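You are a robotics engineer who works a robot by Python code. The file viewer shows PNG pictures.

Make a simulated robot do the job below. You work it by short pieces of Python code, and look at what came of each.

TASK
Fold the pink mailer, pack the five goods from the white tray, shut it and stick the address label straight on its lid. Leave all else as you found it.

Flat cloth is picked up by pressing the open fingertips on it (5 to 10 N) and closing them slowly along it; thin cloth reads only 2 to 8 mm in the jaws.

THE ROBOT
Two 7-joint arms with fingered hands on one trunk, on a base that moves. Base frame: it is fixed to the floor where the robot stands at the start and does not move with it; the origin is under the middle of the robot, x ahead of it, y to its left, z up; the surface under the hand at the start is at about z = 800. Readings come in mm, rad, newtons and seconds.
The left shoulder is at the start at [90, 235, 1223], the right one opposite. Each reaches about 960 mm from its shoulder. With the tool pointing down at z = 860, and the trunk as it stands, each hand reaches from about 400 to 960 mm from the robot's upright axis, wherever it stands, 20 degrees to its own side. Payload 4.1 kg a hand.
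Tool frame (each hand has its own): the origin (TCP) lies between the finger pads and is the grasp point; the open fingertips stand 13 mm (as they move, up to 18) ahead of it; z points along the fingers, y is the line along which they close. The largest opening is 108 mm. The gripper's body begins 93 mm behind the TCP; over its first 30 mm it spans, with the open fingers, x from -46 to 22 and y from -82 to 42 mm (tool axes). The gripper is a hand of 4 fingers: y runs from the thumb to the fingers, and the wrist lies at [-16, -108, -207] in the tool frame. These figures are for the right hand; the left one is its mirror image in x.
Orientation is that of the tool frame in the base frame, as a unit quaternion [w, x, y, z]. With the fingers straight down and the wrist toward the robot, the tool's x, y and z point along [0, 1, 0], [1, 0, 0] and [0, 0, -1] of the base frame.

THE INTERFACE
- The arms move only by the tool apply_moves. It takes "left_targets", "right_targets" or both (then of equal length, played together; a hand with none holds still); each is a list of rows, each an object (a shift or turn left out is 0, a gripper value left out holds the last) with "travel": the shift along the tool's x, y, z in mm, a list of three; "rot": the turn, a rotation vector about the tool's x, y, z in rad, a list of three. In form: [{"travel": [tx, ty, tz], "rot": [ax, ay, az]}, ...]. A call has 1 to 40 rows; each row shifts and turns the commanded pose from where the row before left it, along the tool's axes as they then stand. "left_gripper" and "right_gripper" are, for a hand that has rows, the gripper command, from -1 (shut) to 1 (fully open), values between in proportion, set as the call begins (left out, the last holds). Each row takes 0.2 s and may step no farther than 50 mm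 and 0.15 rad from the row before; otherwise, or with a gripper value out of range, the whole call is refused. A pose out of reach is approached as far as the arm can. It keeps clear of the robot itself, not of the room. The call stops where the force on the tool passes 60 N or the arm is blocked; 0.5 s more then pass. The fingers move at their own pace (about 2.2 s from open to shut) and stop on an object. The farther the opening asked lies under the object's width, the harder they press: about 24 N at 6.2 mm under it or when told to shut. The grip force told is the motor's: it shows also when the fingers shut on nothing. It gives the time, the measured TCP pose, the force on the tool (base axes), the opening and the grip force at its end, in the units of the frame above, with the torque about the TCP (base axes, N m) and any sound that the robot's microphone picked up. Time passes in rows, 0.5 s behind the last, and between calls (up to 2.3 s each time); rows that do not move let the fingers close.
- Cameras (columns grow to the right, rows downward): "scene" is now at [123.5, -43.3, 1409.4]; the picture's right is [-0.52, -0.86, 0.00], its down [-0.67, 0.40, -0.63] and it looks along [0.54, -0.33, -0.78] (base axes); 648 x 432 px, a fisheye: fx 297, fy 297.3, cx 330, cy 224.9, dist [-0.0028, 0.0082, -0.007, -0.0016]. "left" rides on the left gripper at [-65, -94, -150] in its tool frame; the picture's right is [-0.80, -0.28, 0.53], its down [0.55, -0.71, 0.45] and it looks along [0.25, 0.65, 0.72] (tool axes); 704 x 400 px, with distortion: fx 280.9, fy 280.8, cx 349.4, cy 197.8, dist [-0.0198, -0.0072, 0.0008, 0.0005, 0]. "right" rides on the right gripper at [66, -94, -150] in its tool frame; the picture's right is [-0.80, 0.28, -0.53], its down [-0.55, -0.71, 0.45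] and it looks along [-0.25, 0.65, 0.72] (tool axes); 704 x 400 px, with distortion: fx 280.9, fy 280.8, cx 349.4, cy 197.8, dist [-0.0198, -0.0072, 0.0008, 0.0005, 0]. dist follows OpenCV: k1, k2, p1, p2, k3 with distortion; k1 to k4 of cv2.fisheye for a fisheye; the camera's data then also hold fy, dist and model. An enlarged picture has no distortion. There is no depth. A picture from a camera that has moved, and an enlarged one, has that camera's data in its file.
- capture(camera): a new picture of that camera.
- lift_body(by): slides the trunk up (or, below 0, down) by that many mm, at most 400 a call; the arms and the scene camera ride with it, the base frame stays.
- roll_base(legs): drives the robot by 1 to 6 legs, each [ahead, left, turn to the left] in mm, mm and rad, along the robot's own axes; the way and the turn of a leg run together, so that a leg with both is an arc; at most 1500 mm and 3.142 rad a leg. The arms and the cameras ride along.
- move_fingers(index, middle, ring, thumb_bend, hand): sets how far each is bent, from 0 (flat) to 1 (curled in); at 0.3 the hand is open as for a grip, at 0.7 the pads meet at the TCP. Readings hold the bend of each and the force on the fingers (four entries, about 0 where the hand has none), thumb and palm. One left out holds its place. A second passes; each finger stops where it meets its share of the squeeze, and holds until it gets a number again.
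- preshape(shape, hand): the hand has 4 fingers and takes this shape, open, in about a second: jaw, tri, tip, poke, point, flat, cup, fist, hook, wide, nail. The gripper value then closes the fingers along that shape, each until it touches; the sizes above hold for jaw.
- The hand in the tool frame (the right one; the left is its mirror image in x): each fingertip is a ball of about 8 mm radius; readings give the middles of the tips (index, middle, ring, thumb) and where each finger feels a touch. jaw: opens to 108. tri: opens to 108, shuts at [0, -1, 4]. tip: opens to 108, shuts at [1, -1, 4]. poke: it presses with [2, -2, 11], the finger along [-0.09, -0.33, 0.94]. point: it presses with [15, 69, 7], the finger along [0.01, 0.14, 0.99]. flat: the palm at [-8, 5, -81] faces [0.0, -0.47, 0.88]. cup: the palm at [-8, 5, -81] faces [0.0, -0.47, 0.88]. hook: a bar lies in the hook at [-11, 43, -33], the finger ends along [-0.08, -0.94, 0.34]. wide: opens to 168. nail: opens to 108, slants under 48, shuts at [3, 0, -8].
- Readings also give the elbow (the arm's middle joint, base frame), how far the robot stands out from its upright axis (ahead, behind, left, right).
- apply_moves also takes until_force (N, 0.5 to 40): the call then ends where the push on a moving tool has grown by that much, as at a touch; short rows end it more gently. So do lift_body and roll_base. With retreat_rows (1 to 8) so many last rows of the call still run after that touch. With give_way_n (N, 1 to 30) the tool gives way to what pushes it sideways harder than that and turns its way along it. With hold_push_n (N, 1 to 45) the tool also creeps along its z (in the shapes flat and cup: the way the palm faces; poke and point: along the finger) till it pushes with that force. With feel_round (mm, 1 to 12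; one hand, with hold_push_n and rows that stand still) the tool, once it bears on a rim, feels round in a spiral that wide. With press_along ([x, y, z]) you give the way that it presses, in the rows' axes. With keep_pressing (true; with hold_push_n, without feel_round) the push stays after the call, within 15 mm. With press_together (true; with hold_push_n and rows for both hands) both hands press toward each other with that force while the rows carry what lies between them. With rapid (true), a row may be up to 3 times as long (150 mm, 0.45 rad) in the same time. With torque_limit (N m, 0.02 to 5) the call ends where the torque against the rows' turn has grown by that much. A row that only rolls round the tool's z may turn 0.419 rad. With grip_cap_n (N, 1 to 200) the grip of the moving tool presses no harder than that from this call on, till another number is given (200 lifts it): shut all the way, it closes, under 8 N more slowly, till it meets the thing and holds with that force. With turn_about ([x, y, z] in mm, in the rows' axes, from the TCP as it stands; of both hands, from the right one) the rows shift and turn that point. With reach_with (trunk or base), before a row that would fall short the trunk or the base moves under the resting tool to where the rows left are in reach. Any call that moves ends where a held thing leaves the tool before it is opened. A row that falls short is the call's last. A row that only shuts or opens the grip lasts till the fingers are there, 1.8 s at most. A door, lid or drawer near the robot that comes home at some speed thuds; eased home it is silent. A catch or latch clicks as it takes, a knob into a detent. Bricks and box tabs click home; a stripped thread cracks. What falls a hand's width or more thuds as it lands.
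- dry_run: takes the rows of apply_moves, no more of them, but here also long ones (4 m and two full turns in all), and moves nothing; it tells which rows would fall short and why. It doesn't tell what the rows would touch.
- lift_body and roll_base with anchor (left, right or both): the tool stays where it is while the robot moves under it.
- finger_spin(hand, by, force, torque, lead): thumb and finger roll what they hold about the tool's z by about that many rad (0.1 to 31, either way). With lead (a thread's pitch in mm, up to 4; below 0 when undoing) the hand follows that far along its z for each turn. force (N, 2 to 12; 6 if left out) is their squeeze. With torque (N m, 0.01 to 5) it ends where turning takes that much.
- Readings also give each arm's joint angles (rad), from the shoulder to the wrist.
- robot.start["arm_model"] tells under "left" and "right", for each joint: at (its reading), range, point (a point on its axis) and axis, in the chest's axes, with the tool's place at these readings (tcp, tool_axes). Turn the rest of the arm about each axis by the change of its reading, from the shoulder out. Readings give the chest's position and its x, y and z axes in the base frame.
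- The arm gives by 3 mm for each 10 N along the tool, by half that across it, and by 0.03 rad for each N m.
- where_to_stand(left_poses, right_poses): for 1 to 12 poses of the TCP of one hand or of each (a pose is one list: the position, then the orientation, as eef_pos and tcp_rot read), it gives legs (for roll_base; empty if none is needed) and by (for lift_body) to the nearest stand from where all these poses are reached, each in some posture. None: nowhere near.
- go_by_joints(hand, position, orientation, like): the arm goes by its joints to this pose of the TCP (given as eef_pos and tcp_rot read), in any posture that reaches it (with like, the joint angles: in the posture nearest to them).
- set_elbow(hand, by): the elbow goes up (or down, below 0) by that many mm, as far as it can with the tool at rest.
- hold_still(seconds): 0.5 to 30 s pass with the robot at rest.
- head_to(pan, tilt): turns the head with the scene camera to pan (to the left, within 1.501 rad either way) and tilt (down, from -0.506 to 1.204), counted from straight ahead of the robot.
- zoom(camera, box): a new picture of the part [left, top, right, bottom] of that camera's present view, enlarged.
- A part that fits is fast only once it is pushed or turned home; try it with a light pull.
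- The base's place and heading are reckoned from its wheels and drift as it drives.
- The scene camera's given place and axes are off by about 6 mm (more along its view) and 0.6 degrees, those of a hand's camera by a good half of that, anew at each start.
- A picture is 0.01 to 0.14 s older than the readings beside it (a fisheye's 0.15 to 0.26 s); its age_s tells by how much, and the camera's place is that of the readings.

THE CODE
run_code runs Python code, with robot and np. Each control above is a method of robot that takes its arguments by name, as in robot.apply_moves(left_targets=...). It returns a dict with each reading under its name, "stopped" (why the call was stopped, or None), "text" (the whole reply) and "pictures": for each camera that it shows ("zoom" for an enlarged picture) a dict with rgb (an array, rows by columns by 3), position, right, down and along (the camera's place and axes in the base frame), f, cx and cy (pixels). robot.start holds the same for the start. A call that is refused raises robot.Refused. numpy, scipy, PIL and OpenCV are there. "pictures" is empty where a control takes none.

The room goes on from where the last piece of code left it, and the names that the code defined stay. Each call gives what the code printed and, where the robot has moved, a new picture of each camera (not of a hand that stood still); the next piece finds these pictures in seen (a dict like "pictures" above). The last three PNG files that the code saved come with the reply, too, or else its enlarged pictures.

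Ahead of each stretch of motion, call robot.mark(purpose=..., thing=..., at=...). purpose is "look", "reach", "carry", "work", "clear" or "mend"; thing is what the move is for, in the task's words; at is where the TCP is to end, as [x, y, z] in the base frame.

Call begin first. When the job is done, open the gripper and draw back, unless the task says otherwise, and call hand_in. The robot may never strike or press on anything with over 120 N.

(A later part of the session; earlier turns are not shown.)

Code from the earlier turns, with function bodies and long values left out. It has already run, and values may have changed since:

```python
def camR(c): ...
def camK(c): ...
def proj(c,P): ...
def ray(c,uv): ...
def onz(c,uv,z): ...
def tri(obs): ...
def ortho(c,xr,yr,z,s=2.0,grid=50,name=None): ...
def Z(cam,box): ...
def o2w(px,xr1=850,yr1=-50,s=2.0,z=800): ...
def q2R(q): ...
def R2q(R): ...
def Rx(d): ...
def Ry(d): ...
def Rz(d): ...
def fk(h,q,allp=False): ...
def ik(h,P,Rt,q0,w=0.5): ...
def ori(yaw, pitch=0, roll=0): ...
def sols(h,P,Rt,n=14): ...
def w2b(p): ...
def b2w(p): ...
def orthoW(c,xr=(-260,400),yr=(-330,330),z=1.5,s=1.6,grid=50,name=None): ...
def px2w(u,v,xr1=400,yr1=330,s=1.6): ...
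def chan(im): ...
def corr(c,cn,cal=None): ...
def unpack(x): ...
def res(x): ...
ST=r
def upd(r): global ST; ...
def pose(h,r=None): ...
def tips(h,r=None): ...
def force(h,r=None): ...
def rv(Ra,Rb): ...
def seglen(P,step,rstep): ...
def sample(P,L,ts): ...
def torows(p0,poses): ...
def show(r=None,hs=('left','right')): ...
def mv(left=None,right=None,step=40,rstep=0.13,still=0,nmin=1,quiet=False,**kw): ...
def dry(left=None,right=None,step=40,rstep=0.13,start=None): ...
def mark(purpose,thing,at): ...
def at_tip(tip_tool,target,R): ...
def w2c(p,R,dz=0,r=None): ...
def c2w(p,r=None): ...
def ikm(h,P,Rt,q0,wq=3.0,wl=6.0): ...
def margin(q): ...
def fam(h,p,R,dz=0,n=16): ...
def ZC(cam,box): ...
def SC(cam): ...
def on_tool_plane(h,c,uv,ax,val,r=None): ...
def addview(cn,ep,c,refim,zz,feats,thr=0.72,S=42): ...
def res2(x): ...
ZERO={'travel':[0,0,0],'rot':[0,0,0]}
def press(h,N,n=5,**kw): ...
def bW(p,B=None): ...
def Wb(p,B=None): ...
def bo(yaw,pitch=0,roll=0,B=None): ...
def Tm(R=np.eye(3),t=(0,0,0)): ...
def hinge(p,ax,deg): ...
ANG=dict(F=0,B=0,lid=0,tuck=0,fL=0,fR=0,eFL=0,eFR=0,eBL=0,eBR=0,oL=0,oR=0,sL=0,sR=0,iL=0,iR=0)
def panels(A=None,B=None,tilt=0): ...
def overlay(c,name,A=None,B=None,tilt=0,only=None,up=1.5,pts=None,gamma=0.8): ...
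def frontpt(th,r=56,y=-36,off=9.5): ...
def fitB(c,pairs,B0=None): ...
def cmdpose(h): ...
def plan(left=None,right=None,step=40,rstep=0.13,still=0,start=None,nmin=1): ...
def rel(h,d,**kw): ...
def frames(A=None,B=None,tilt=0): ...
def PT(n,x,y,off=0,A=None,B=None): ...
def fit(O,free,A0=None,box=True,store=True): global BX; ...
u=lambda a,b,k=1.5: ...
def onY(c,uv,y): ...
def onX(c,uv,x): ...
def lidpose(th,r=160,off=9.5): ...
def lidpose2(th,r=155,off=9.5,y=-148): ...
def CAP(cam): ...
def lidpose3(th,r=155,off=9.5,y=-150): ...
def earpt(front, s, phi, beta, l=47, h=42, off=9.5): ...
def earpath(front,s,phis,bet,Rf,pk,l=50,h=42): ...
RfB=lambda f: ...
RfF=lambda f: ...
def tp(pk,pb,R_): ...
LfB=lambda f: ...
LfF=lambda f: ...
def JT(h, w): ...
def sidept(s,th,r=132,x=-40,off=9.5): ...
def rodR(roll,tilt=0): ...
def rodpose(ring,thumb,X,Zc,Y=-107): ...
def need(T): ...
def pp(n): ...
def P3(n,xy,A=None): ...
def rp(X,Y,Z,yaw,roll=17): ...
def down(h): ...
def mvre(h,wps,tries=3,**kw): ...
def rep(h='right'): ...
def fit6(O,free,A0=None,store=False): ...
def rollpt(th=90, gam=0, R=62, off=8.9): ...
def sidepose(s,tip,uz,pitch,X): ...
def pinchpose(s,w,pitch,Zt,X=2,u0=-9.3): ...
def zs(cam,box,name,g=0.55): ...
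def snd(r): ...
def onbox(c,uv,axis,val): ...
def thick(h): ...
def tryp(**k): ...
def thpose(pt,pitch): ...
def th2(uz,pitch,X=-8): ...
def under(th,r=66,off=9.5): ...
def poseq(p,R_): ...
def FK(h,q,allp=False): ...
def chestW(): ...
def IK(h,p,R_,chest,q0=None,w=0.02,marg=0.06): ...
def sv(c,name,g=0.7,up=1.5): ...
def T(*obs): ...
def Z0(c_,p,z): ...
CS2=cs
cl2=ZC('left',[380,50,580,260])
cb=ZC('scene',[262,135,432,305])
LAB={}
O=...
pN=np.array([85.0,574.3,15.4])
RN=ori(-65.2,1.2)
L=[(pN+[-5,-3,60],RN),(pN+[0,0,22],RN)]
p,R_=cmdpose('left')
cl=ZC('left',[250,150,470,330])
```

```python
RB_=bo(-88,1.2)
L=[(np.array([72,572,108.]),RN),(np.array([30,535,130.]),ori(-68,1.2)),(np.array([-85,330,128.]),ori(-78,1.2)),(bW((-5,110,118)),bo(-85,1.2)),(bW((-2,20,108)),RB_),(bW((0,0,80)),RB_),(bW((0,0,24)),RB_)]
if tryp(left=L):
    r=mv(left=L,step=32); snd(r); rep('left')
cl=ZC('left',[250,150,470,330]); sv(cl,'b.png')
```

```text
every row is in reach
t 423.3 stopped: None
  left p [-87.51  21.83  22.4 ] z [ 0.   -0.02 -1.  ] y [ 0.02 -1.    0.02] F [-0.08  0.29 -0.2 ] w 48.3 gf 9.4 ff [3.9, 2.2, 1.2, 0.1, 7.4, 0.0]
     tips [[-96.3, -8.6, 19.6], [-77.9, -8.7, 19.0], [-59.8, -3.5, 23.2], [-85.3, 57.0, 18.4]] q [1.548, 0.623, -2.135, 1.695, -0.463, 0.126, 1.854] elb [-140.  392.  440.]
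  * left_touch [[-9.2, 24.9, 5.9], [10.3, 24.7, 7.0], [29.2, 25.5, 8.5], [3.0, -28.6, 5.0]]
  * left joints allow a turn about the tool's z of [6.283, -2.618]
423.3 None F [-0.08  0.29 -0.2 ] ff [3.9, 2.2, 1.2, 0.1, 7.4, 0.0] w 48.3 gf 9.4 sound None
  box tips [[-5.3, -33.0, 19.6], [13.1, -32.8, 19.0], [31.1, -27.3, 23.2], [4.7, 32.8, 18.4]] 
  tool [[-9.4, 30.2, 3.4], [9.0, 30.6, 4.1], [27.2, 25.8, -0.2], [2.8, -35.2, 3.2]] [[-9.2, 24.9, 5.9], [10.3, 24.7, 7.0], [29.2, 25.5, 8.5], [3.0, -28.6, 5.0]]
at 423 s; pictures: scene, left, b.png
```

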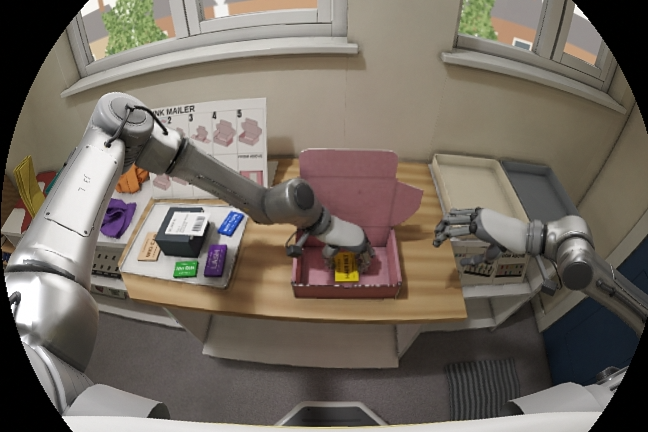

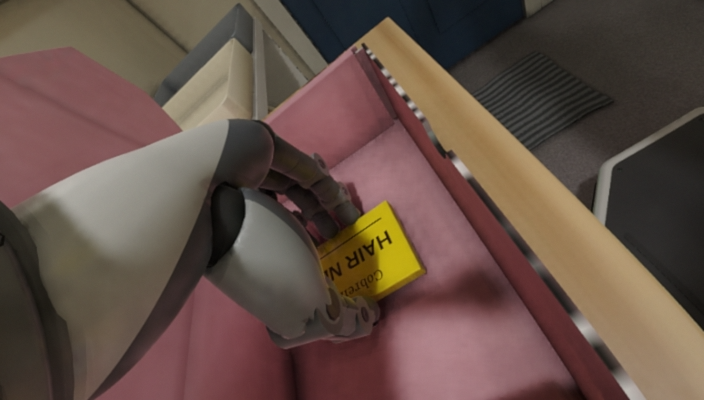

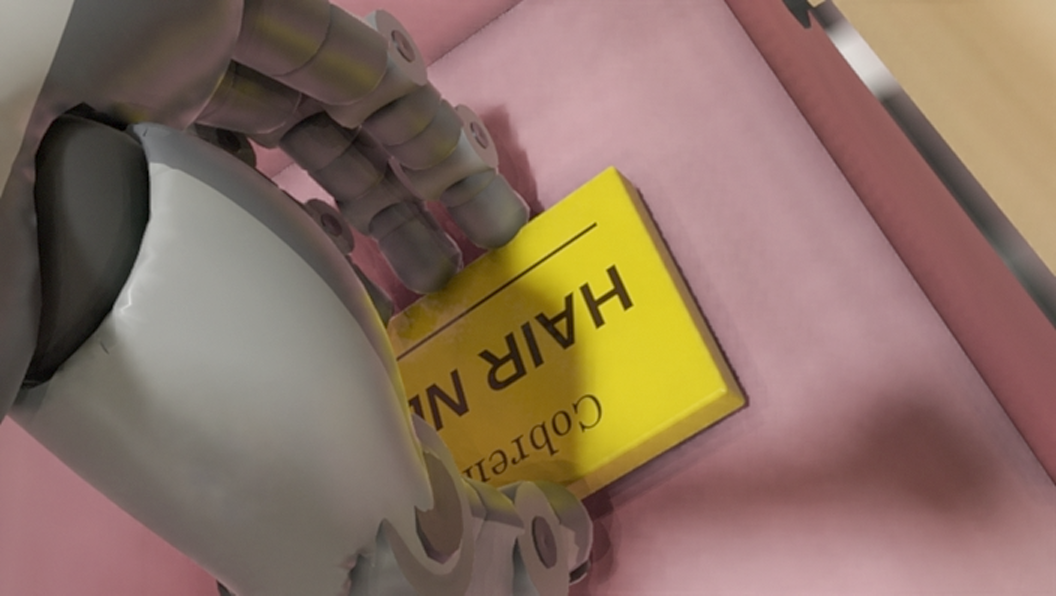

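```python
p,R_=cmdpose('left')
r=mv(left=[(bW((0,0,14)),RB_)],step=4,until_force=1.5,quiet=True); print(r['stopped'],pose('left')[0])
p,R_=cmdpose('left')
pC=np.array([-27.0,574.,16.5]); RC=ori(1.8,0.9)
L=[(p+[0,0,40],R_),(bW((-3,10,108)),R_),(bW((-8,130,122)),bo(-72,1)),(np.array([-90,380,128.]),ori(-35,1)),(np.array([-45,560,118.]),ori(-5,1)),(pC+[0,0,70],RC),(pC+[0,0,25],RC)]
if tryp(left=L+[(pC,RC)]):
    mark('clear','hair net (yellow)',L[1][0])
    r=mv(left=[(p+[0,0,0.5],R_)],still=1,left_gripper=72/54-1,quiet=True); snd(r)
    mark('reach','wig cap (beige)',pC)
    r=mv(left=L,step=40,left_gripper=1); snd(r)
cl=ZC('left',[230,130,500,370]); sv(cl,'b.png')
cb=ZC('scene',[285,215,410,305])
```

```text
stopped in row 3 (left hand): the force on the tool changed by as much as was asked; the commanded pose now lies on the row's line, as far along as the tool got [-90.42  26.19  20.4 ]
every row is in reach
t 430.2 stopped: None
  left p [-29.41 576.74  43.7 ] z [ 0.01  0.   -1.  ] y [1.   0.04 0.01] F [ 0.38  0.84 -0.6 ] w 105.4 gf 0.0 ff [0.1, 0.1, 0.0, 0.0, 0.1, 0.1]
     tips [[32.2, 570.0, 40.6], [32.2, 589.6, 40.8], [31.7, 606.3, 43.7], [-91.0, 581.2, 41.0]] q [1.127, 1.587, -1.946, 1.829, 0.216, -0.311, 1.7] elb [-392.  659.  470.]
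  * left joints allow a turn about the tool's z of [6.283, -2.269]
at 430 s; pictures: scene, left, b.png
```

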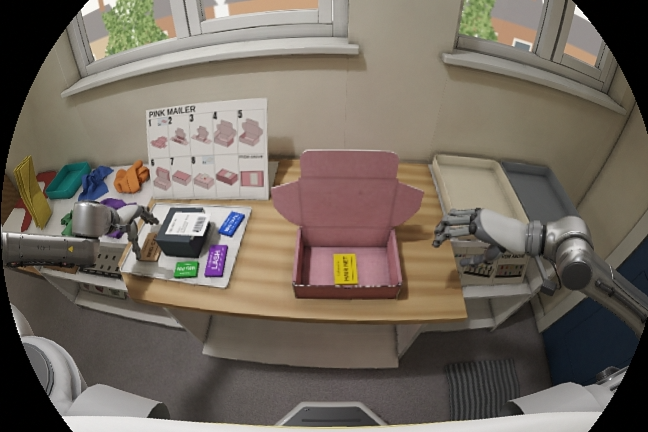

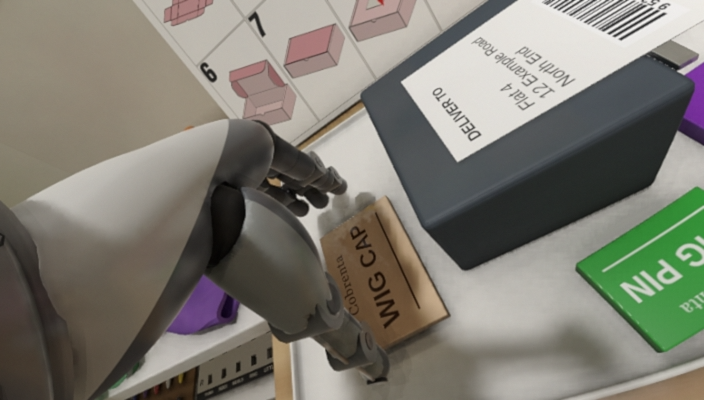

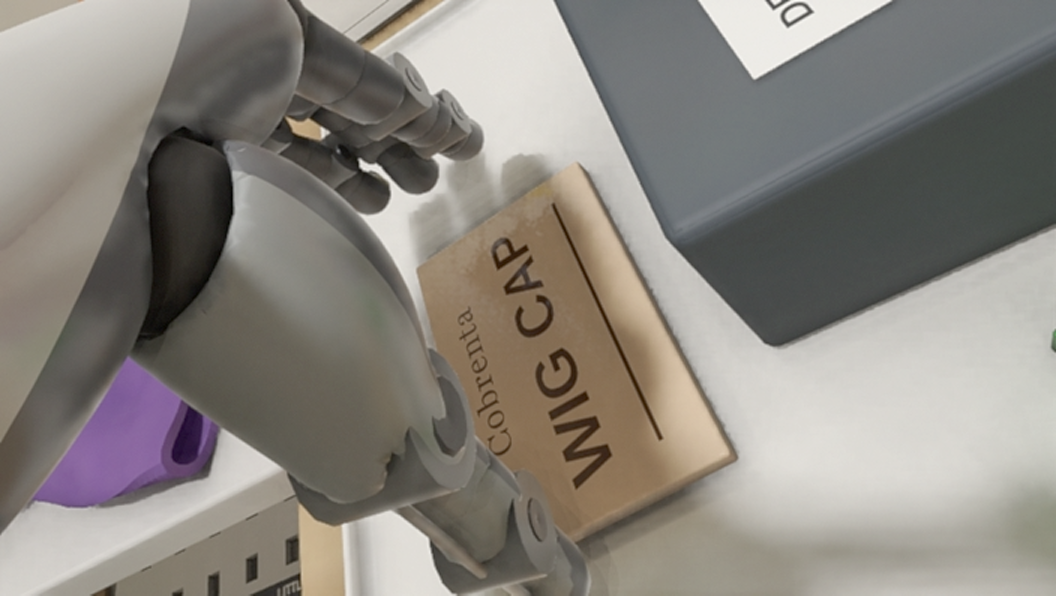

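```python
for n,p in dict(BR=(570,168),BL=(417,270),FR=(724,458)).items(): print('CAP',n,Z0(cl,p,12))
print('BR bot',Z0(cl,(580,163),4.5),'FR bot',Z0(cl,(736,457),4.5))
print(cmdpose('left')[0],pose('left')[0],chestW()[0])
overlay(cb,'ov.png')
```

```text
CAP BR [ 22.9 545.7  12. ]
CAP BL [ 21.1 612.5  12. ]
CAP FR [-77.  541.1  12. ]
BR bot [ 28.4 543.4   4.5] FR bot [-76.2 539.8   4.5]
[-29.41 576.74  43.7 ] [-29.41 576.74  43.7 ] [-597.33   59.46  416.3 ]
at 430 s; pictures: ov.png
```

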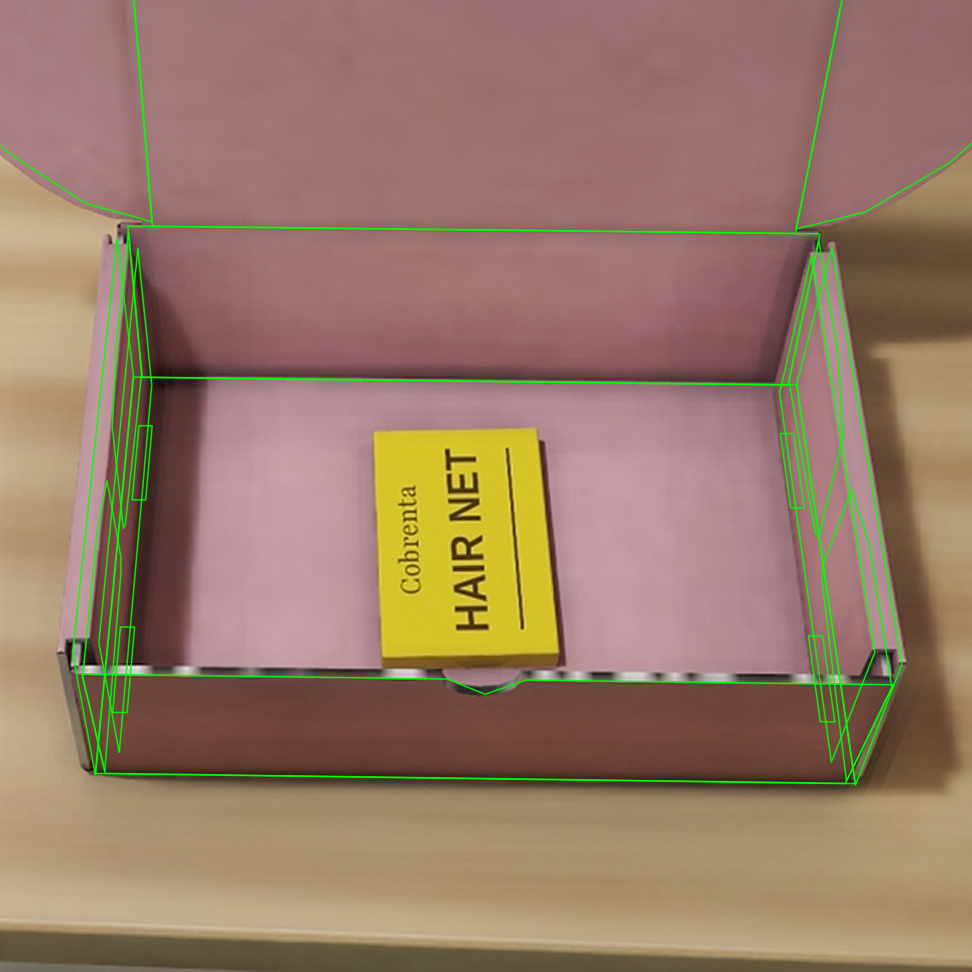

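```python
pC=np.array([-26.6,573.,16.5])
r=mv(left=[(pC+[0,0,14],RC),(pC-[0,0,3],RC)],step=7,until_force=2.5); rep('left')
z=pose('left')[0][2]
if z<19.5:
    r=upd(robot.apply_moves(left_targets=[ZERO]*3,left_gripper=-1,grip_cap_n=9,hold_push_n=4)); rep('left')
    p,R_=cmdpose('left'); print(p)
    mark('carry','wig cap (beige), into the mailer',bW((2,0,25)))
    r=mv(left=[(p+[0,0,12],R_),(p+[0,2,36],R_)],step=12); rep('left')
cl=ZC('left',[230,130,500,370]); sv(cl,'b.png')
```

```text
t 432.2 stopped: stopped in row 5 (left hand): the force on the tool changed by as much as was asked; the commanded pose now lies on the row's line, as far along as the tool got
  left p [-25.43 571.95  15.8 ] z [ 0.01 -0.   -1.  ] y [1.   0.03 0.01] F [ 0.98 -0.14 -0.8 ] w 105.5 gf 0.0 ff [0.1, 0.2, 0.1, 0.1, 0.0, 0.0]
     tips [[36.2, 565.0, 12.8], [36.2, 584.7, 13.0], [35.7, 601.4, 15.9], [-87.0, 576.5, 13.0]] q [1.007, 1.534, -1.854, 1.768, 0.127, -0.305, 1.765] elb [-389.  657.  447.]
  * left joints allow a turn about the tool's z of [6.283, -2.269]
  * stopped in row 5 (left hand) the force on the tool changed by as much as was asked; the commanded pose now lies on the row's line, as far along as the tool got
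432.2 stopped in row 5 (left hand): the force on the tool changed by as much as was asked; the commanded pose now lies on the row's line, as far along as the tool got F [ 0.98 -0.14 -0.8 ] ff [0.1, 0.2, 0.1, 0.1, 0.0, 0.0] w 105.5 gf 0.0 sound None
  box tips [[118.8, 542.6, 12.8], [118.6, 562.2, 13.0], [117.8, 578.9, 15.9], [-4.5, 552.2, 13.0]] 
  tool [[-8.9, 61.3, 3.9], [10.7, 62.0, 3.7], [27.4, 62.1, 0.8], [6.6, -61.4, 1.9]] None
433.9 None F [-0.74 -1.04  5.1 ] ff [4.2, 6.4, 1.1, 0.1, 8.9, 0.0] w 96.4 gf 9.1 sound None
  box tips [[112.4, 542.6, 12.5], [111.8, 559.8, 13.5], [109.7, 577.8, 17.3], [0.8, 552.1, 12.7]] 
  tool [[-8.2, 56.2, 4.7], [9.0, 56.4, 3.8], [27.1, 55.2, 0.0], [6.4, -54.9, 2.7]] [[-9.1, 50.8, 4.8], [10.9, 54.9, 9.6], [27.3, 49.7, 4.0], [5.9, -49.6, 2.8]]
[-26.52 571.8   14.15]
t 435.9 stopped: None
  left p [-26.85 572.16  50.  ] z [ 0.02  0.   -1.  ] y [1.   0.03 0.02] F [-0.19 -0.06 -0.9 ] w 97.0 gf 9.5 ff [5.0, 2.3, 0.6, 0.0, 7.7, 0.1]
     tips [[29.5, 564.6, 46.9], [29.8, 583.7, 47.4], [23.4, 601.6, 51.5], [-81.9, 576.9, 46.4]] q [1.124, 1.593, -1.925, 1.847, 0.243, -0.326, 1.669] elb [-393.  658.  471.]
  * left_touch [[-8.9, 51.0, 3.8], [9.9, 49.9, 4.7], [27.0, 51.6, 6.3], [5.2, -48.1, 2.3]]
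  * left joints allow a turn about the tool's z of [6.283, -2.269]
435.9 None F [-0.19 -0.06 -0.9 ] ff [5.0, 2.3, 0.6, 0.0, 7.7, 0.1] w 97.0 gf 9.5 sound None
  box tips [[112.1, 542.0, 46.9], [112.1, 561.2, 47.4], [105.5, 579.0, 51.5], [0.6, 552.7, 46.4]] 
  tool [[-9.3, 56.0, 4.0], [9.8, 56.9, 3.6], [27.9, 51.2, -0.6], [6.4, -54.9, 2.7]] [[-8.9, 51.0, 3.8], [9.9, 49.9, 4.7], [27.0, 51.6, 6.3], [5.2, -48.1, 2.3]]
at 436 s; pictures: scene, left, b.png
```

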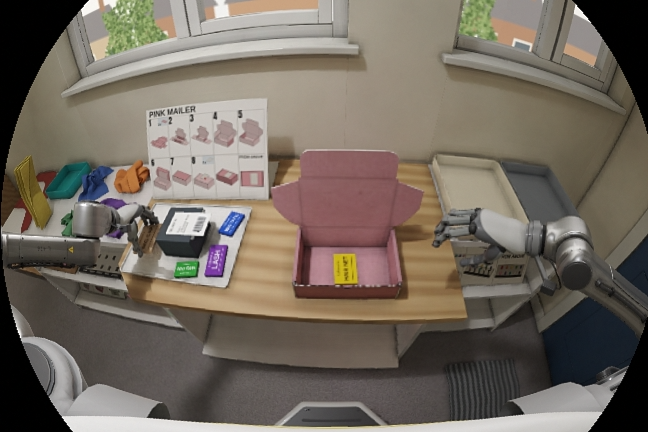

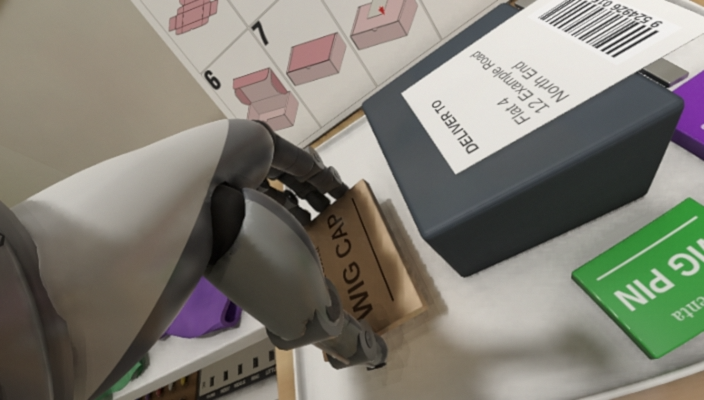

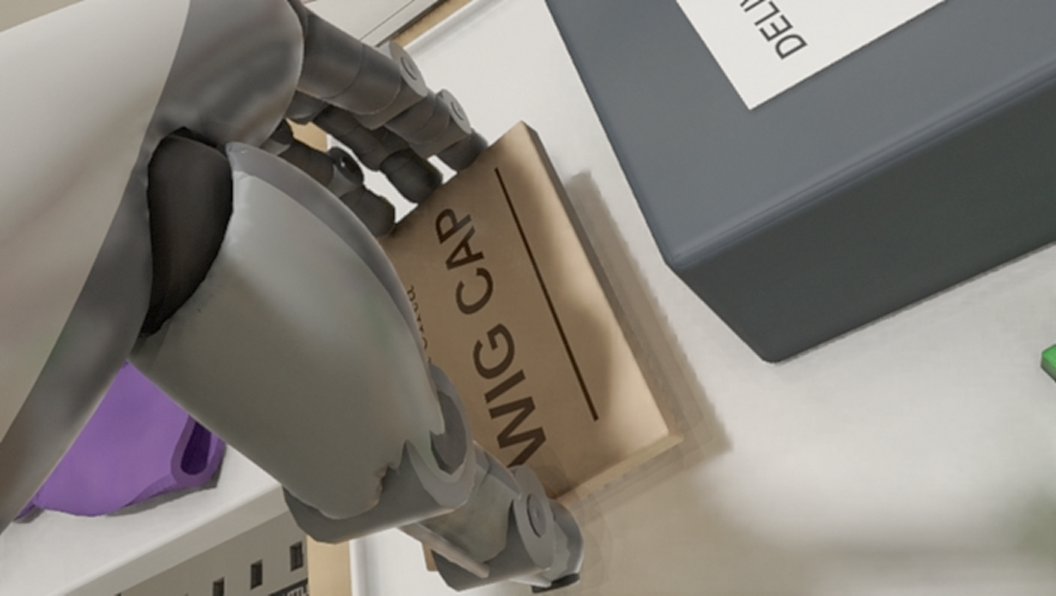

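```python
L=[(np.array([-34,572,100.]),RC),(np.array([-65,530,132.]),ori(-8,1)),(np.array([-95,330,132.]),ori(-50,1)),(bW((-6,110,125)),bo(-82,1)),(bW((-2,15,112)),bo(-89,1)),(bW((0,0,85)),bo(-89,1)),(bW((0,0,42)),bo(-89,1))]
if tryp(left=L):
    r=mv(left=L,step=32,rstep=0.11); snd(r); rep('left')
    if not r['stopped'] and r['left_gripper_width']>90:
        r=mv(left=[(bW((0,0,36)),bo(-89,1)),(bW((0,0,23)),bo(-89,1))],step=5,until_force=2.5); snd(r); rep('left')
cl=ZC('left',[230,130,500,370]); sv(cl,'b.png')
```

```text
every row is in reach
t 441.6 stopped: None
  left p [-89.32  24.53  41.8 ] z [-0.   -0.02 -1.  ] y [ 0.   -1.    0.02] F [-0.73  0.73 -1.  ] w 96.1 gf 9.1 ff [4.6, 2.4, 0.2, 0.0, 7.3, 0.0]
     tips [[-98.5, -31.7, 37.0], [-79.4, -32.4, 39.2], [-61.5, -26.4, 41.9], [-83.6, 79.1, 38.1]] q [1.634, 0.654, -2.128, 1.97, 0.82, -0.112, 0.623] elb [-139.  390.  474.]
  * left_touch [[-9.1, 51.2, 3.3], [9.0, 50.3, 5.2], None, [6.3, -48.0, 2.0]]
  * left joints allow a turn about the tool's z of [2.967, -2.618]
441.6 None F [-0.73  0.73 -1.  ] ff [4.6, 2.4, 0.2, 0.0, 7.3, 0.0] w 96.1 gf 9.1 sound None
  box tips [[-7.1, -56.1, 37.0], [12.0, -56.5, 39.2], [29.8, -50.3, 41.9], [6.1, 54.9, 38.1]] 
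  tool [[-9.3, 56.1, 5.8], [9.8, 56.9, 3.6], [27.7, 51.0, 0.8], [5.8, -54.6, 2.7]] [[-9.1, 51.2, 3.3], [9.0, 50.3, 5.2], None, [6.3, -48.0, 2.0]]
t 443.1 stopped: stopped in row 4 (left hand): the force on the tool changed by as much as was asked; the commanded pose now lies on the row's line, as far along as the tool got
  left p [-91.59  25.54  27.3 ] z [ 0.   -0.02 -1.  ] y [ 0.   -1.    0.02] F [-0.    0.73  0.9 ] w 96.2 gf 9.1 ff [4.7, 2.4, 2.0, 0.0, 7.0, 0.1]
     tips [[-100.7, -30.7, 22.5], [-82.7, -31.2, 24.2], [-65.0, -24.7, 27.0], [-85.9, 80.1, 23.6]] q [1.585, 0.649, -2.107, 1.953, 0.794, -0.134, 0.616] elb [-136.  394.  451.]
  * left_touch [[-8.8, 50.9, 4.5], [8.2, 50.8, 6.0], [27.0, 51.1, 6.8], [6.1, -48.6, 1.9]]
  * left joints allow a turn about the tool's z of [2.967, -2.618]
  * stopped in row 4 (left hand) the force on the tool changed by as much as was asked; the commanded pose now lies on the row's line, as far along as the tool got
443.1 stopped in row 4 (left hand): the force on the tool changed by as much as was asked; the commanded pose now lies on the row's line, as far along as the tool got F [-0.    0.73  0.9 ] ff [4.7, 2.4, 2.0, 0.0, 7.0, 0.1] w 96.2 gf 9.1 sound None
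  box tips [[-9.4, -55.1, 22.5], [8.7, -55.4, 24.2], [26.3, -48.6, 27.0], [3.8, 55.9, 23.6]] 
  tool [[-9.3, 56.1, 5.8], [8.8, 56.7, 4.1], [26.5, 50.3, 1.3], [5.8, -54.6, 2.7]] [[-8.8, 50.9, 4.5], [8.2, 50.8, 6.0], [27.0, 51.1, 6.8], [6.1, -48.6, 1.9]]
at 443 s; pictures: scene, left, b.png
```

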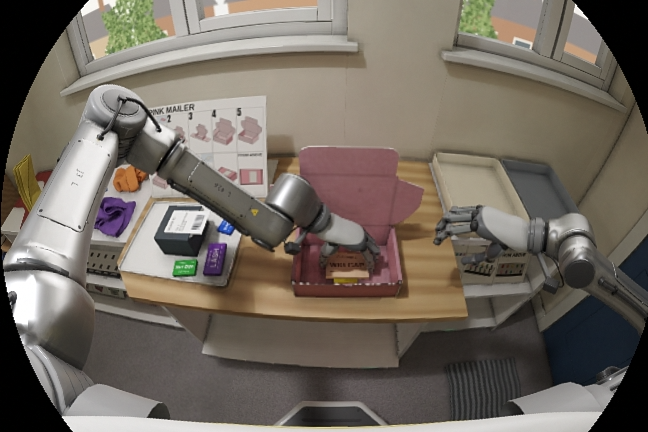

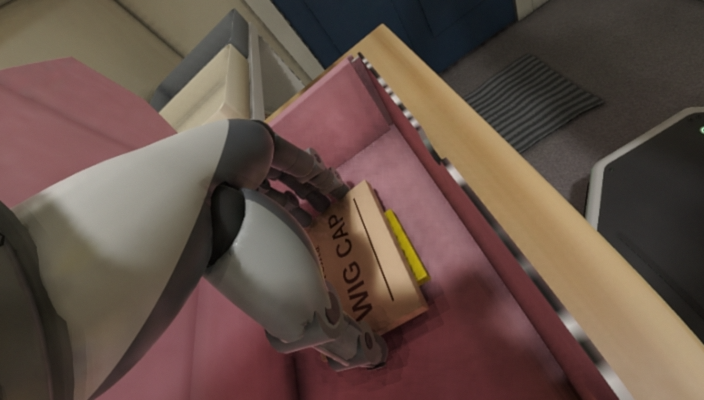

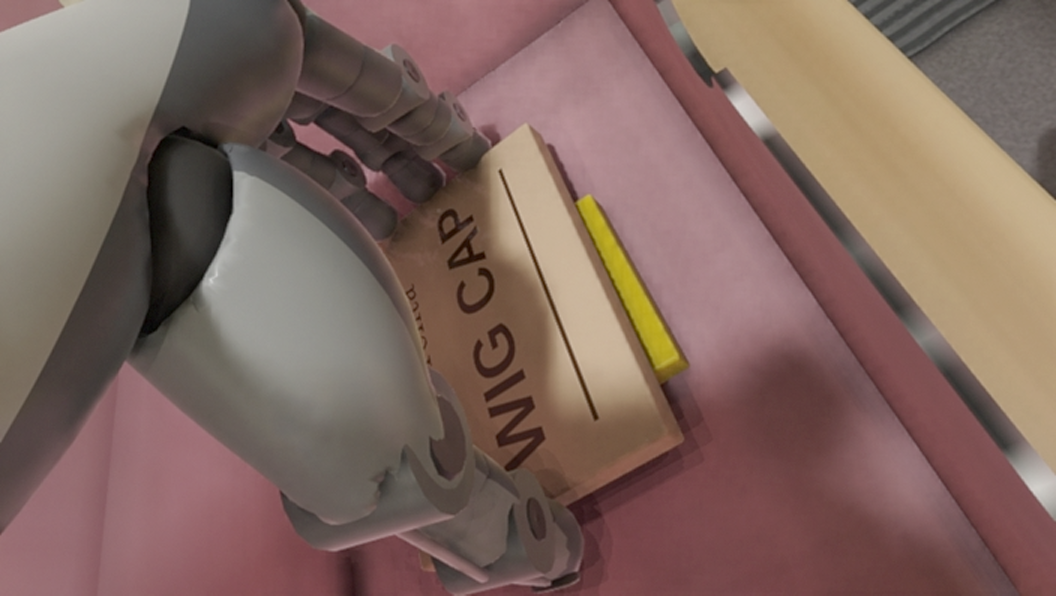

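```python
def release(h,w,outs,thing,step=35):
    p,R_=cmdpose(h); mark('clear',thing,outs[-1][0])
    a=plan(**{h:outs},step=step); a[h+'_targets']=[ZERO]*2+a[h+'_targets']
    r=upd(robot.apply_moves(**a,**{h+'_gripper':min(1,w/54-1)})); snd(r)
    if r['stopped']: print(r['stopped'])
    return r
def pick(p,R_,thing,dest):
    r=mv(left=[(p+[0,0,9],R_),(p-[0,0,3],R_)],step=7,until_force=2.5,quiet=True); z=pose('left')[0][2]; print('down at',pose('left')[0],r['stopped'] and r['stopped'][:30])
    if z>19.5: rep('left'); return False
    r=upd(robot.apply_moves(left_targets=[ZERO]*3,left_gripper=-1,grip_cap_n=9,hold_push_n=2)); rep('left')
    q,S=cmdpose('left'); mark('carry',thing+', into the mailer',dest)
    r=mv(left=[(q+[0,0,12],S),(q+[0,0,34],S)],step=12,quiet=True); rep('left'); return True
p,R_=cmdpose('left')
r=mv(left=[(p-[0,0,2],R_)],quiet=True)
r=release('left',108,[(p+[0,0,40],R_),(bW((-2,6,108)),R_)],'wig cap (beige)')
pL=np.array([-85,356.2,16.5]); RL=ori(-87.6,1.2)
L=[(bW((-4,90,122)),R_),(np.array([-90,290,118.]),RL),(pL+[0,-6,70],RL),(pL+[0,0,28],RL)]
if tryp(left=L+[(pL,RL)]):
    mark('reach','lash box (purple)',pL)
    r=mv(left=L,step=40,left_gripper=60/54-1); snd(r)
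cl=ZC('left',[250,130,520,370]); sv(cl,'b.png')
cb=ZC('scene',[285,215,410,305]); sv(cb,'a.png')
```

```text
every row is in reach
t 448.7 stopped: None
  left p [-88.47 354.97  42.4 ] z [ 0.   -0.02 -1.  ] y [ 0.05 -1.    0.02] F [ 0.96 -0.45 -0.9 ] w 59.6 gf 0.0 ff [0.0, 0.0, 0.1, 0.0, 0.0, 0.0]
     tips [[-94.3, 317.3, 39.3], [-77.7, 318.1, 38.9], [-59.5, 317.9, 42.6], [-86.4, 393.1, 39.8]] q [1.517, 1.3, -2.32, 1.78, -0.164, 0.515, 1.086] elb [-285.  598.  484.]
  * left joints allow a turn about the tool's z of [6.283, -3.142]
at 449 s; pictures: scene, left, b.png, a.png
```

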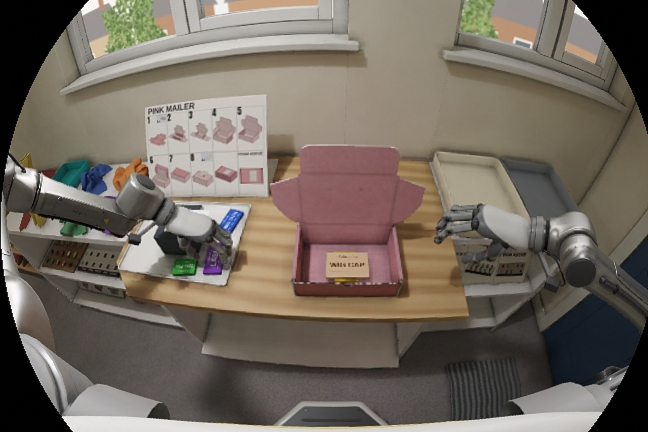

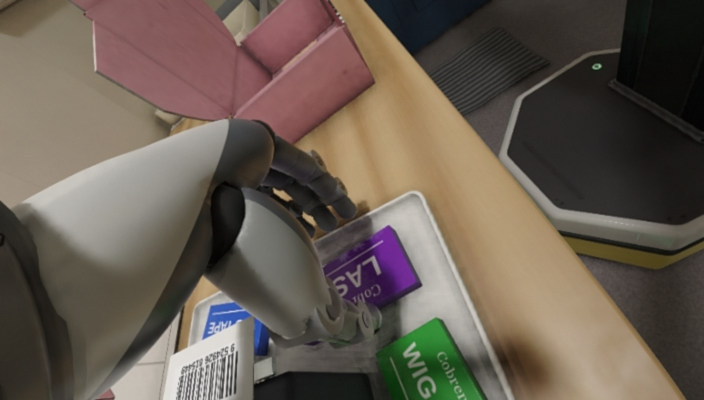

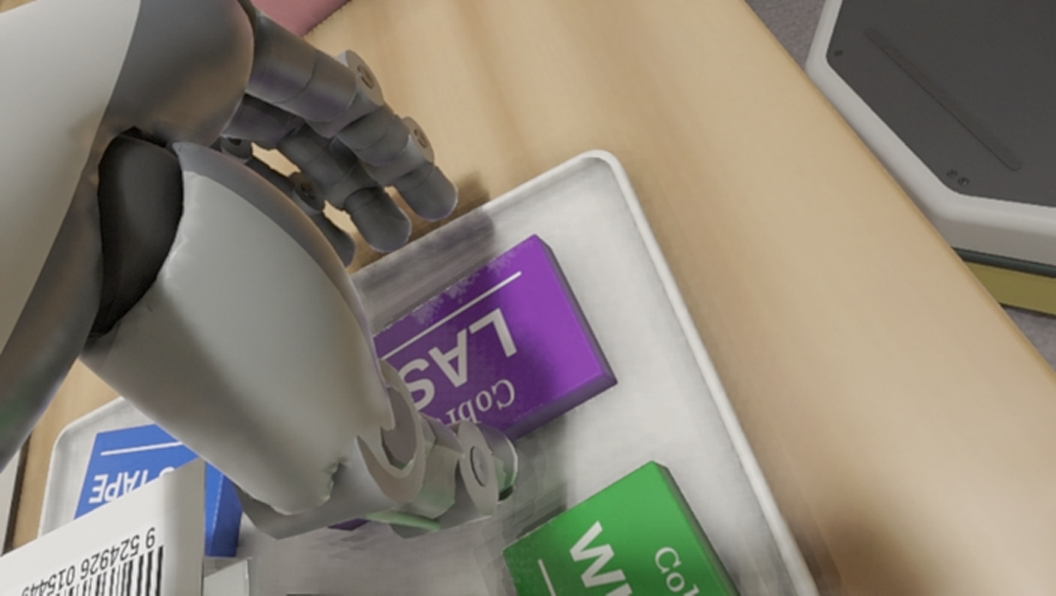

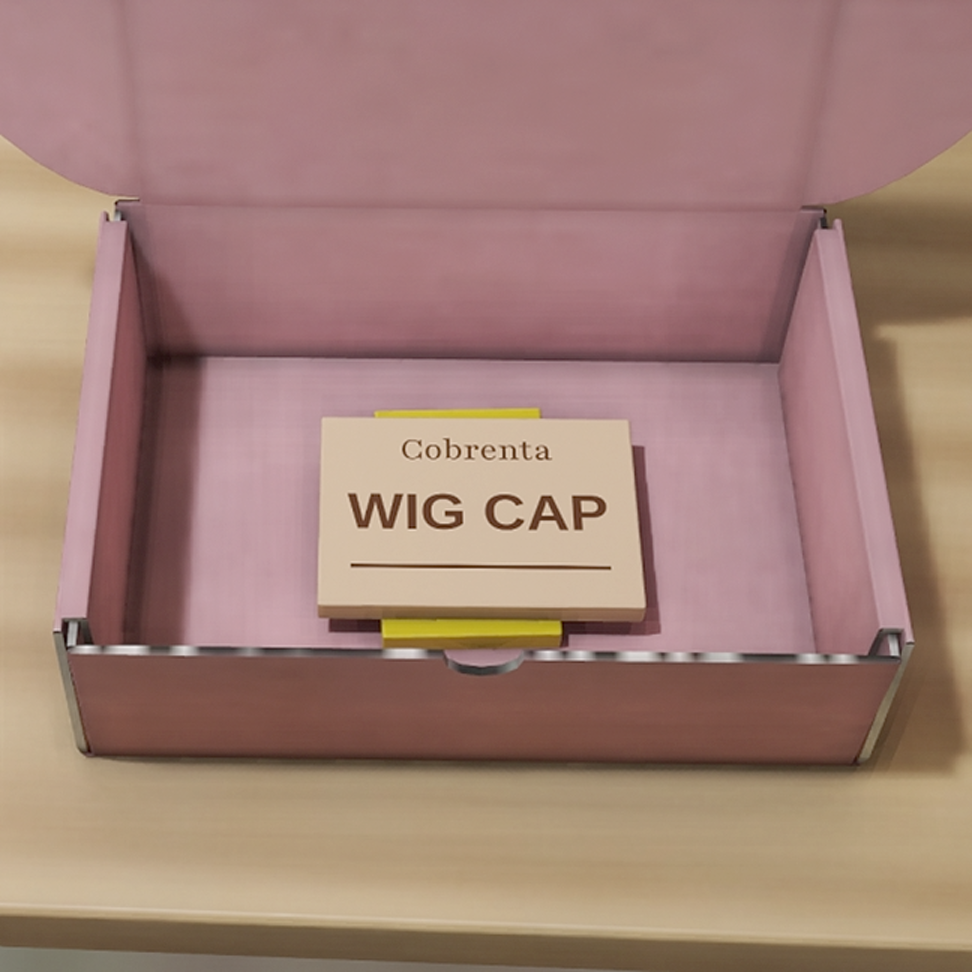

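```python
pL=np.array([-85,357.2,16.5])
def place(dest,Rd,zc,first,wmin):
    L=first+[(bW((dest[0]-4,110,125)),Rd),(bW((dest[0]-1,dest[1]+15,114)),Rd),(bW((dest[0],dest[1],90)),Rd),(bW((dest[0],dest[1],zc+16)),Rd)]
    if not tryp(left=L): return False
    r=mv(left=L,step=34,rstep=0.11,quiet=True); snd(r)
    if r['stopped'] or r['left_gripper_width']<wmin: rep('left'); return False
    r=mv(left=[(bW((dest[0],dest[1],zc+10)),Rd),(bW((dest[0],dest[1],zc-4)),Rd)],step=5,until_force=2.5,quiet=True); snd(r); rep('left'); return True
if pick(pL,RL,'lash box (purple)',bW((-11,0,34))):
    if ST['left_gripper_width']>35:
        print(place((-11,0),bo(-90,1.2),33,[(np.array([-92,345,100.]),RL),(np.array([-100,280,126.]),RL)],35))
cl=ZC('left',[250,130,520,370]); sv(cl,'b.png')
```

```text
down at [-82.59 358.42  17.9 ] stopped in row 5 (left hand): 
452.8 None F [0.41 0.01 1.9 ] ff [4.3, 2.4, 2.0, 0.0, 10.5, 0.0] w 42.6 gf 8.9 sound None
  box tips [[-3.7, 305.3, 15.0], [14.0, 306.2, 14.1], [31.0, 309.4, 17.8], [4.0, 366.5, 14.4]] 
  tool [[-8.1, 28.3, 3.3], [9.6, 28.3, 4.2], [26.7, 26.1, 0.4], [2.8, -32.4, 2.6]] [[-8.7, 22.9, 3.4], [9.2, 22.3, 3.5], [26.7, 20.8, 2.6], [1.6, -28.2, 4.0]]
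454.6 None F [-0.1  -0.03  0.6 ] ff [4.4, 2.4, 1.8, 0.0, 8.7, 0.0] w 42.3 gf 9.0 sound None
  box tips [[-4.5, 307.1, 48.0], [14.2, 307.5, 48.1], [31.2, 310.7, 51.8], [4.2, 367.7, 48.4]] 
  tool [[-9.1, 27.7, 4.4], [9.6, 28.3, 4.2], [26.7, 26.1, 0.4], [2.8, -32.4, 2.6]] [[-9.5, 22.1, 3.9], [9.2, 22.3, 3.8], [26.9, 22.0, 1.9], [3.4, -25.1, 3.5]]
every row is in reach
460.1 stopped in row 5 (left hand): the force on the tool changed by as much as was asked; the commanded pose now lies on the row's line, as far along as the tool got F [-0.59 -0.48  1.1 ] ff [4.5, 2.5, 2.1, 0.0, 8.4, 0.0] w 41.7 gf 8.9 sound None
  box tips [[-18.8, -26.7, 33.2], [-1.0, -26.8, 32.0], [15.3, -24.6, 36.5], [-8.2, 32.8, 32.8]] 
  tool [[-7.4, 28.1, 3.7], [10.4, 28.2, 4.9], [26.7, 26.1, 0.4], [3.3, -31.4, 3.0]] [[-7.8, 23.0, 3.2], [10.1, 21.9, 4.8], [26.6, 21.8, 2.7], [2.7, -24.8, 3.0]]
True
at 460 s; pictures: scene, left, b.png
```

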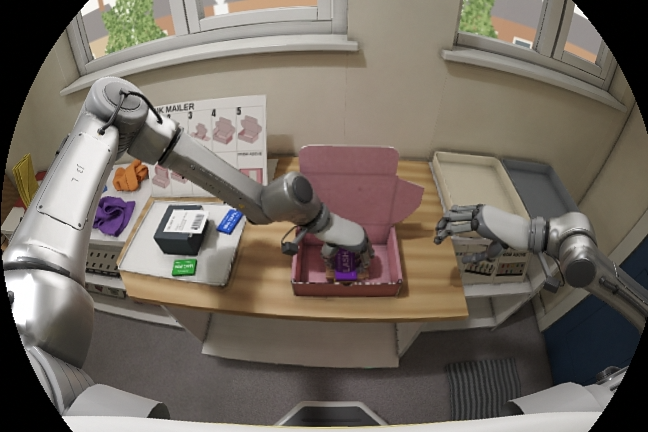

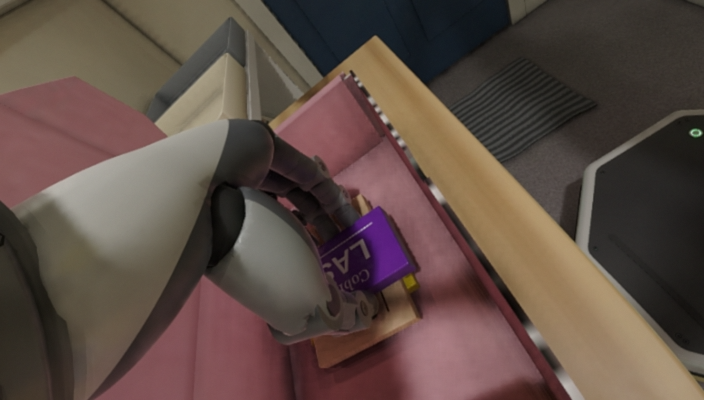

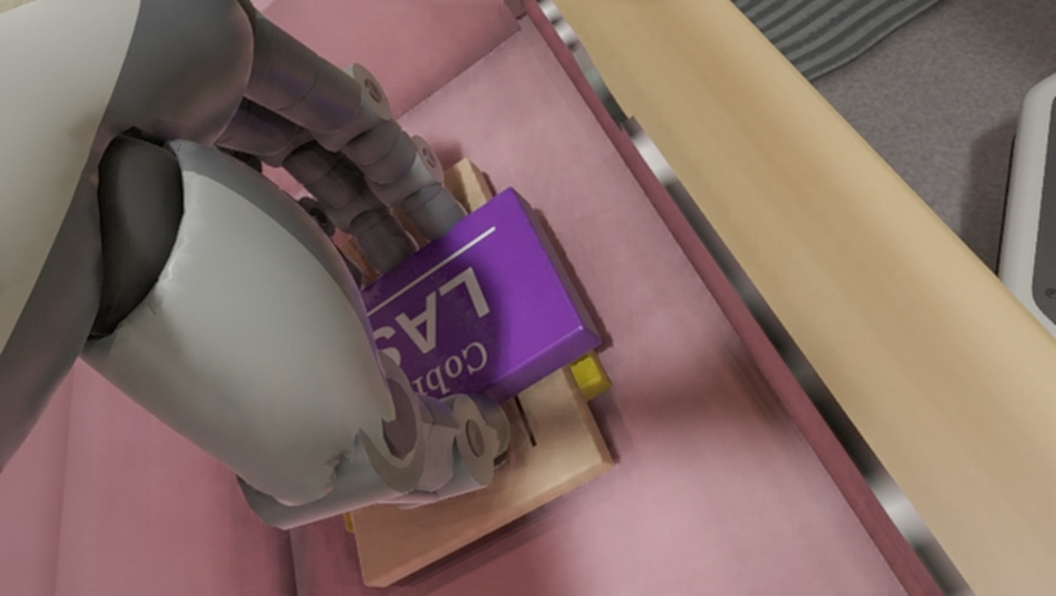

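```python
p,R_=cmdpose('left')
pT=np.array([62.0,341.0,16.5]); RT=ori(-109.2,1.2)
L=[(p+[0,0,35],R_),(bW((-10,8,110)),R_),(bW((-8,110,124)),R_),(np.array([-55,280,128.]),ori(-98,1.2)),(np.array([45,328,120.]),RT),(pT+[0,-3,70],RT),(pT+[0,0,28],RT)]
if tryp(left=L+[(pT,RT)]):
    r=release('left',59,L,'lash box (purple)',step=40); show(r,['left'])
    mark('reach','wig tape (blue)',pT)
cl=ZC('left',[250,130,520,370]); sv(cl,'b.png')
cb=ZC('scene',[285,215,410,305]); sv(cb,'a.png')
```

```text
every row is in reach
t 464.8 stopped: None
  left p [ 67.71 340.35  43.  ] z [-0.01 -0.02 -1.  ] y [-0.33 -0.94  0.02] F [ 0.14 -0.48  0.2 ] w 57.8 gf 0.0 ff [0.0, 0.0, 0.0, 0.0, 0.0, 0.1]
     tips [[46.4, 308.4, 39.0], [64.2, 301.6, 38.2], [81.0, 295.9, 43.9], [83.8, 375.3, 38.5]] q [1.386, 0.864, -2.119, 0.904, -0.213, 1.215, 0.958] elb [-181.  491.  402.]
  * left joints allow a turn about the tool's z of [6.283, -4.538]
at 465 s; pictures: scene, left, b.png, a.png
```

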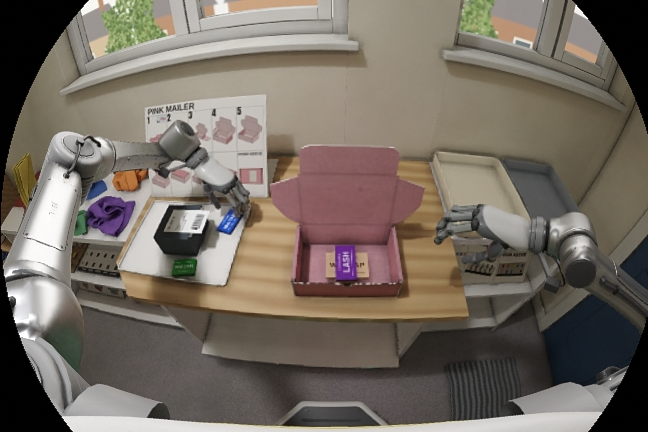

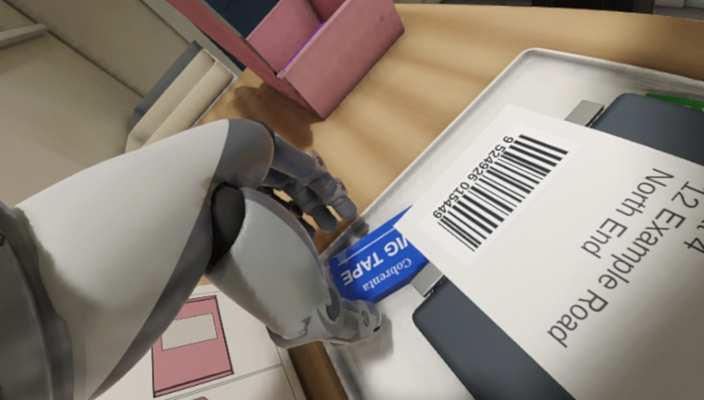

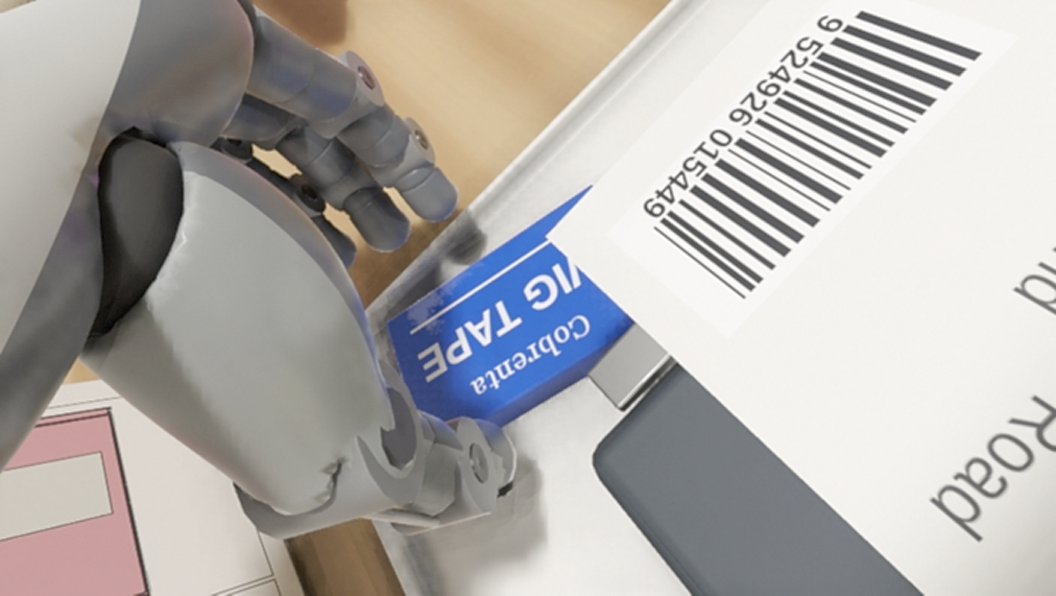

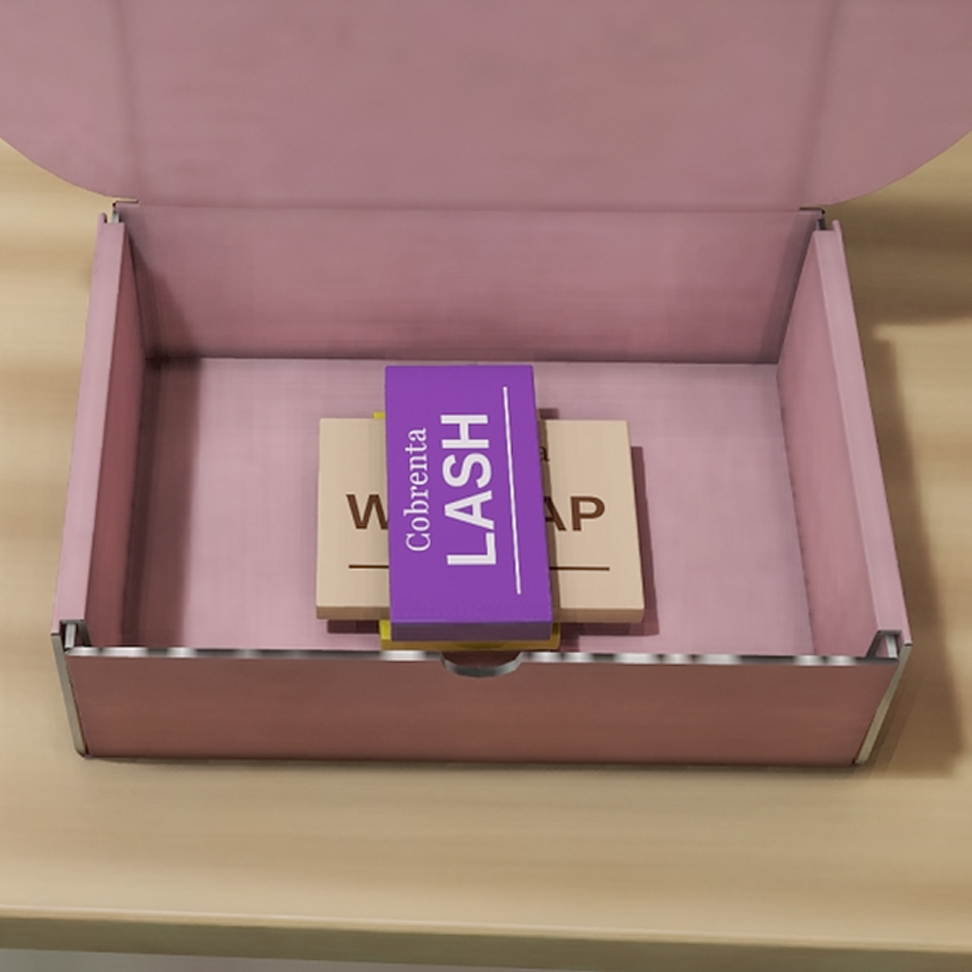

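```python
print([Z0(cl,p,10).tolist() for p in [(370,305),(500,180),(665,5)]], 'tape BR',Z0(cl,(388,322),14))
pT=np.array([53.0,345.5,16.5])
mark('reach','wig tape (blue)',pT)
if pick(pT,RT,'wig tape (blue)',bW((-2,0,46))):
    if ST['left_gripper_width']>35:
        print(place((-2,1),bo(-90,1.2),46,[(np.array([45,330,100.]),RT),(np.array([-45,285,130.]),ori(-100,1.2))],35))
cl=ZC('left',[250,130,520,370]); sv(cl,'b.png')
```

```text
[[90.4, 292.1, 10.0], [28.0, 299.2, 10.0], [-52.3, 303.1, 10.0]] tape BR [ 87.7 306.7  14. ]
down at [ 50.8  346.73  19.  ] stopped in row 6 (left hand): 
469.1 None F [-1.2   0.18  2.  ] ff [4.9, 2.5, 2.0, 0.0, 8.9, 0.0] w 39.7 gf 8.9 sound None
  box tips [[121.0, 301.1, 16.3], [138.7, 295.1, 15.9], [156.4, 289.7, 20.2], [148.3, 351.4, 15.8]] 
  tool [[-8.8, 26.3, 3.7], [9.9, 26.3, 4.0], [28.4, 25.9, -0.3], [1.1, -30.1, 3.2]] [[-8.7, 21.7, 4.1], [8.9, 21.7, 4.4], [27.9, 19.9, 4.0], [3.6, -24.3, 2.5]]
471.0 None F [ 0.49 -0.27 -0.9 ] ff [5.0, 2.8, 0.6, 0.0, 8.4, 0.0] w 38.1 gf 8.2 sound None
  box tips [[119.3, 299.7, 47.4], [136.4, 294.9, 49.4], [154.1, 290.2, 53.3], [147.8, 350.7, 48.6]] 
  tool [[-9.5, 27.2, 5.4], [8.2, 26.4, 3.3], [26.5, 25.2, -0.6], [1.1, -30.1, 3.2]] [[-7.7, 22.1, 4.4], [9.0, 20.9, 4.2], [27.3, 20.9, 6.0], [2.4, -24.2, 2.8]]
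every row is in reach
475.8 stopped in row 5 (left hand): the force on the tool changed by as much as was asked; the commanded pose now lies on the row's line, as far along as the tool got F [ 0.34 -0.84  0.4 ] ff [5.0, 2.9, 2.4, 0.1, 8.5, 0.0] w 39.5 gf 9.5 sound None
  box tips [[-11.3, -26.4, 46.0], [6.3, -25.5, 48.2], [24.7, -22.8, 51.8], [-0.3, 30.1, 47.1]] 
  tool [[-9.5, 27.2, 5.4], [8.2, 26.4, 3.3], [26.6, 23.9, -0.2], [1.8, -29.2, 3.0]] [[-9.4, 22.2, 4.0], [8.6, 19.8, 4.3], [26.6, 20.8, 5.9], [2.4, -23.0, 2.8]]
True
at 476 s; pictures: scene, left, b.png
```

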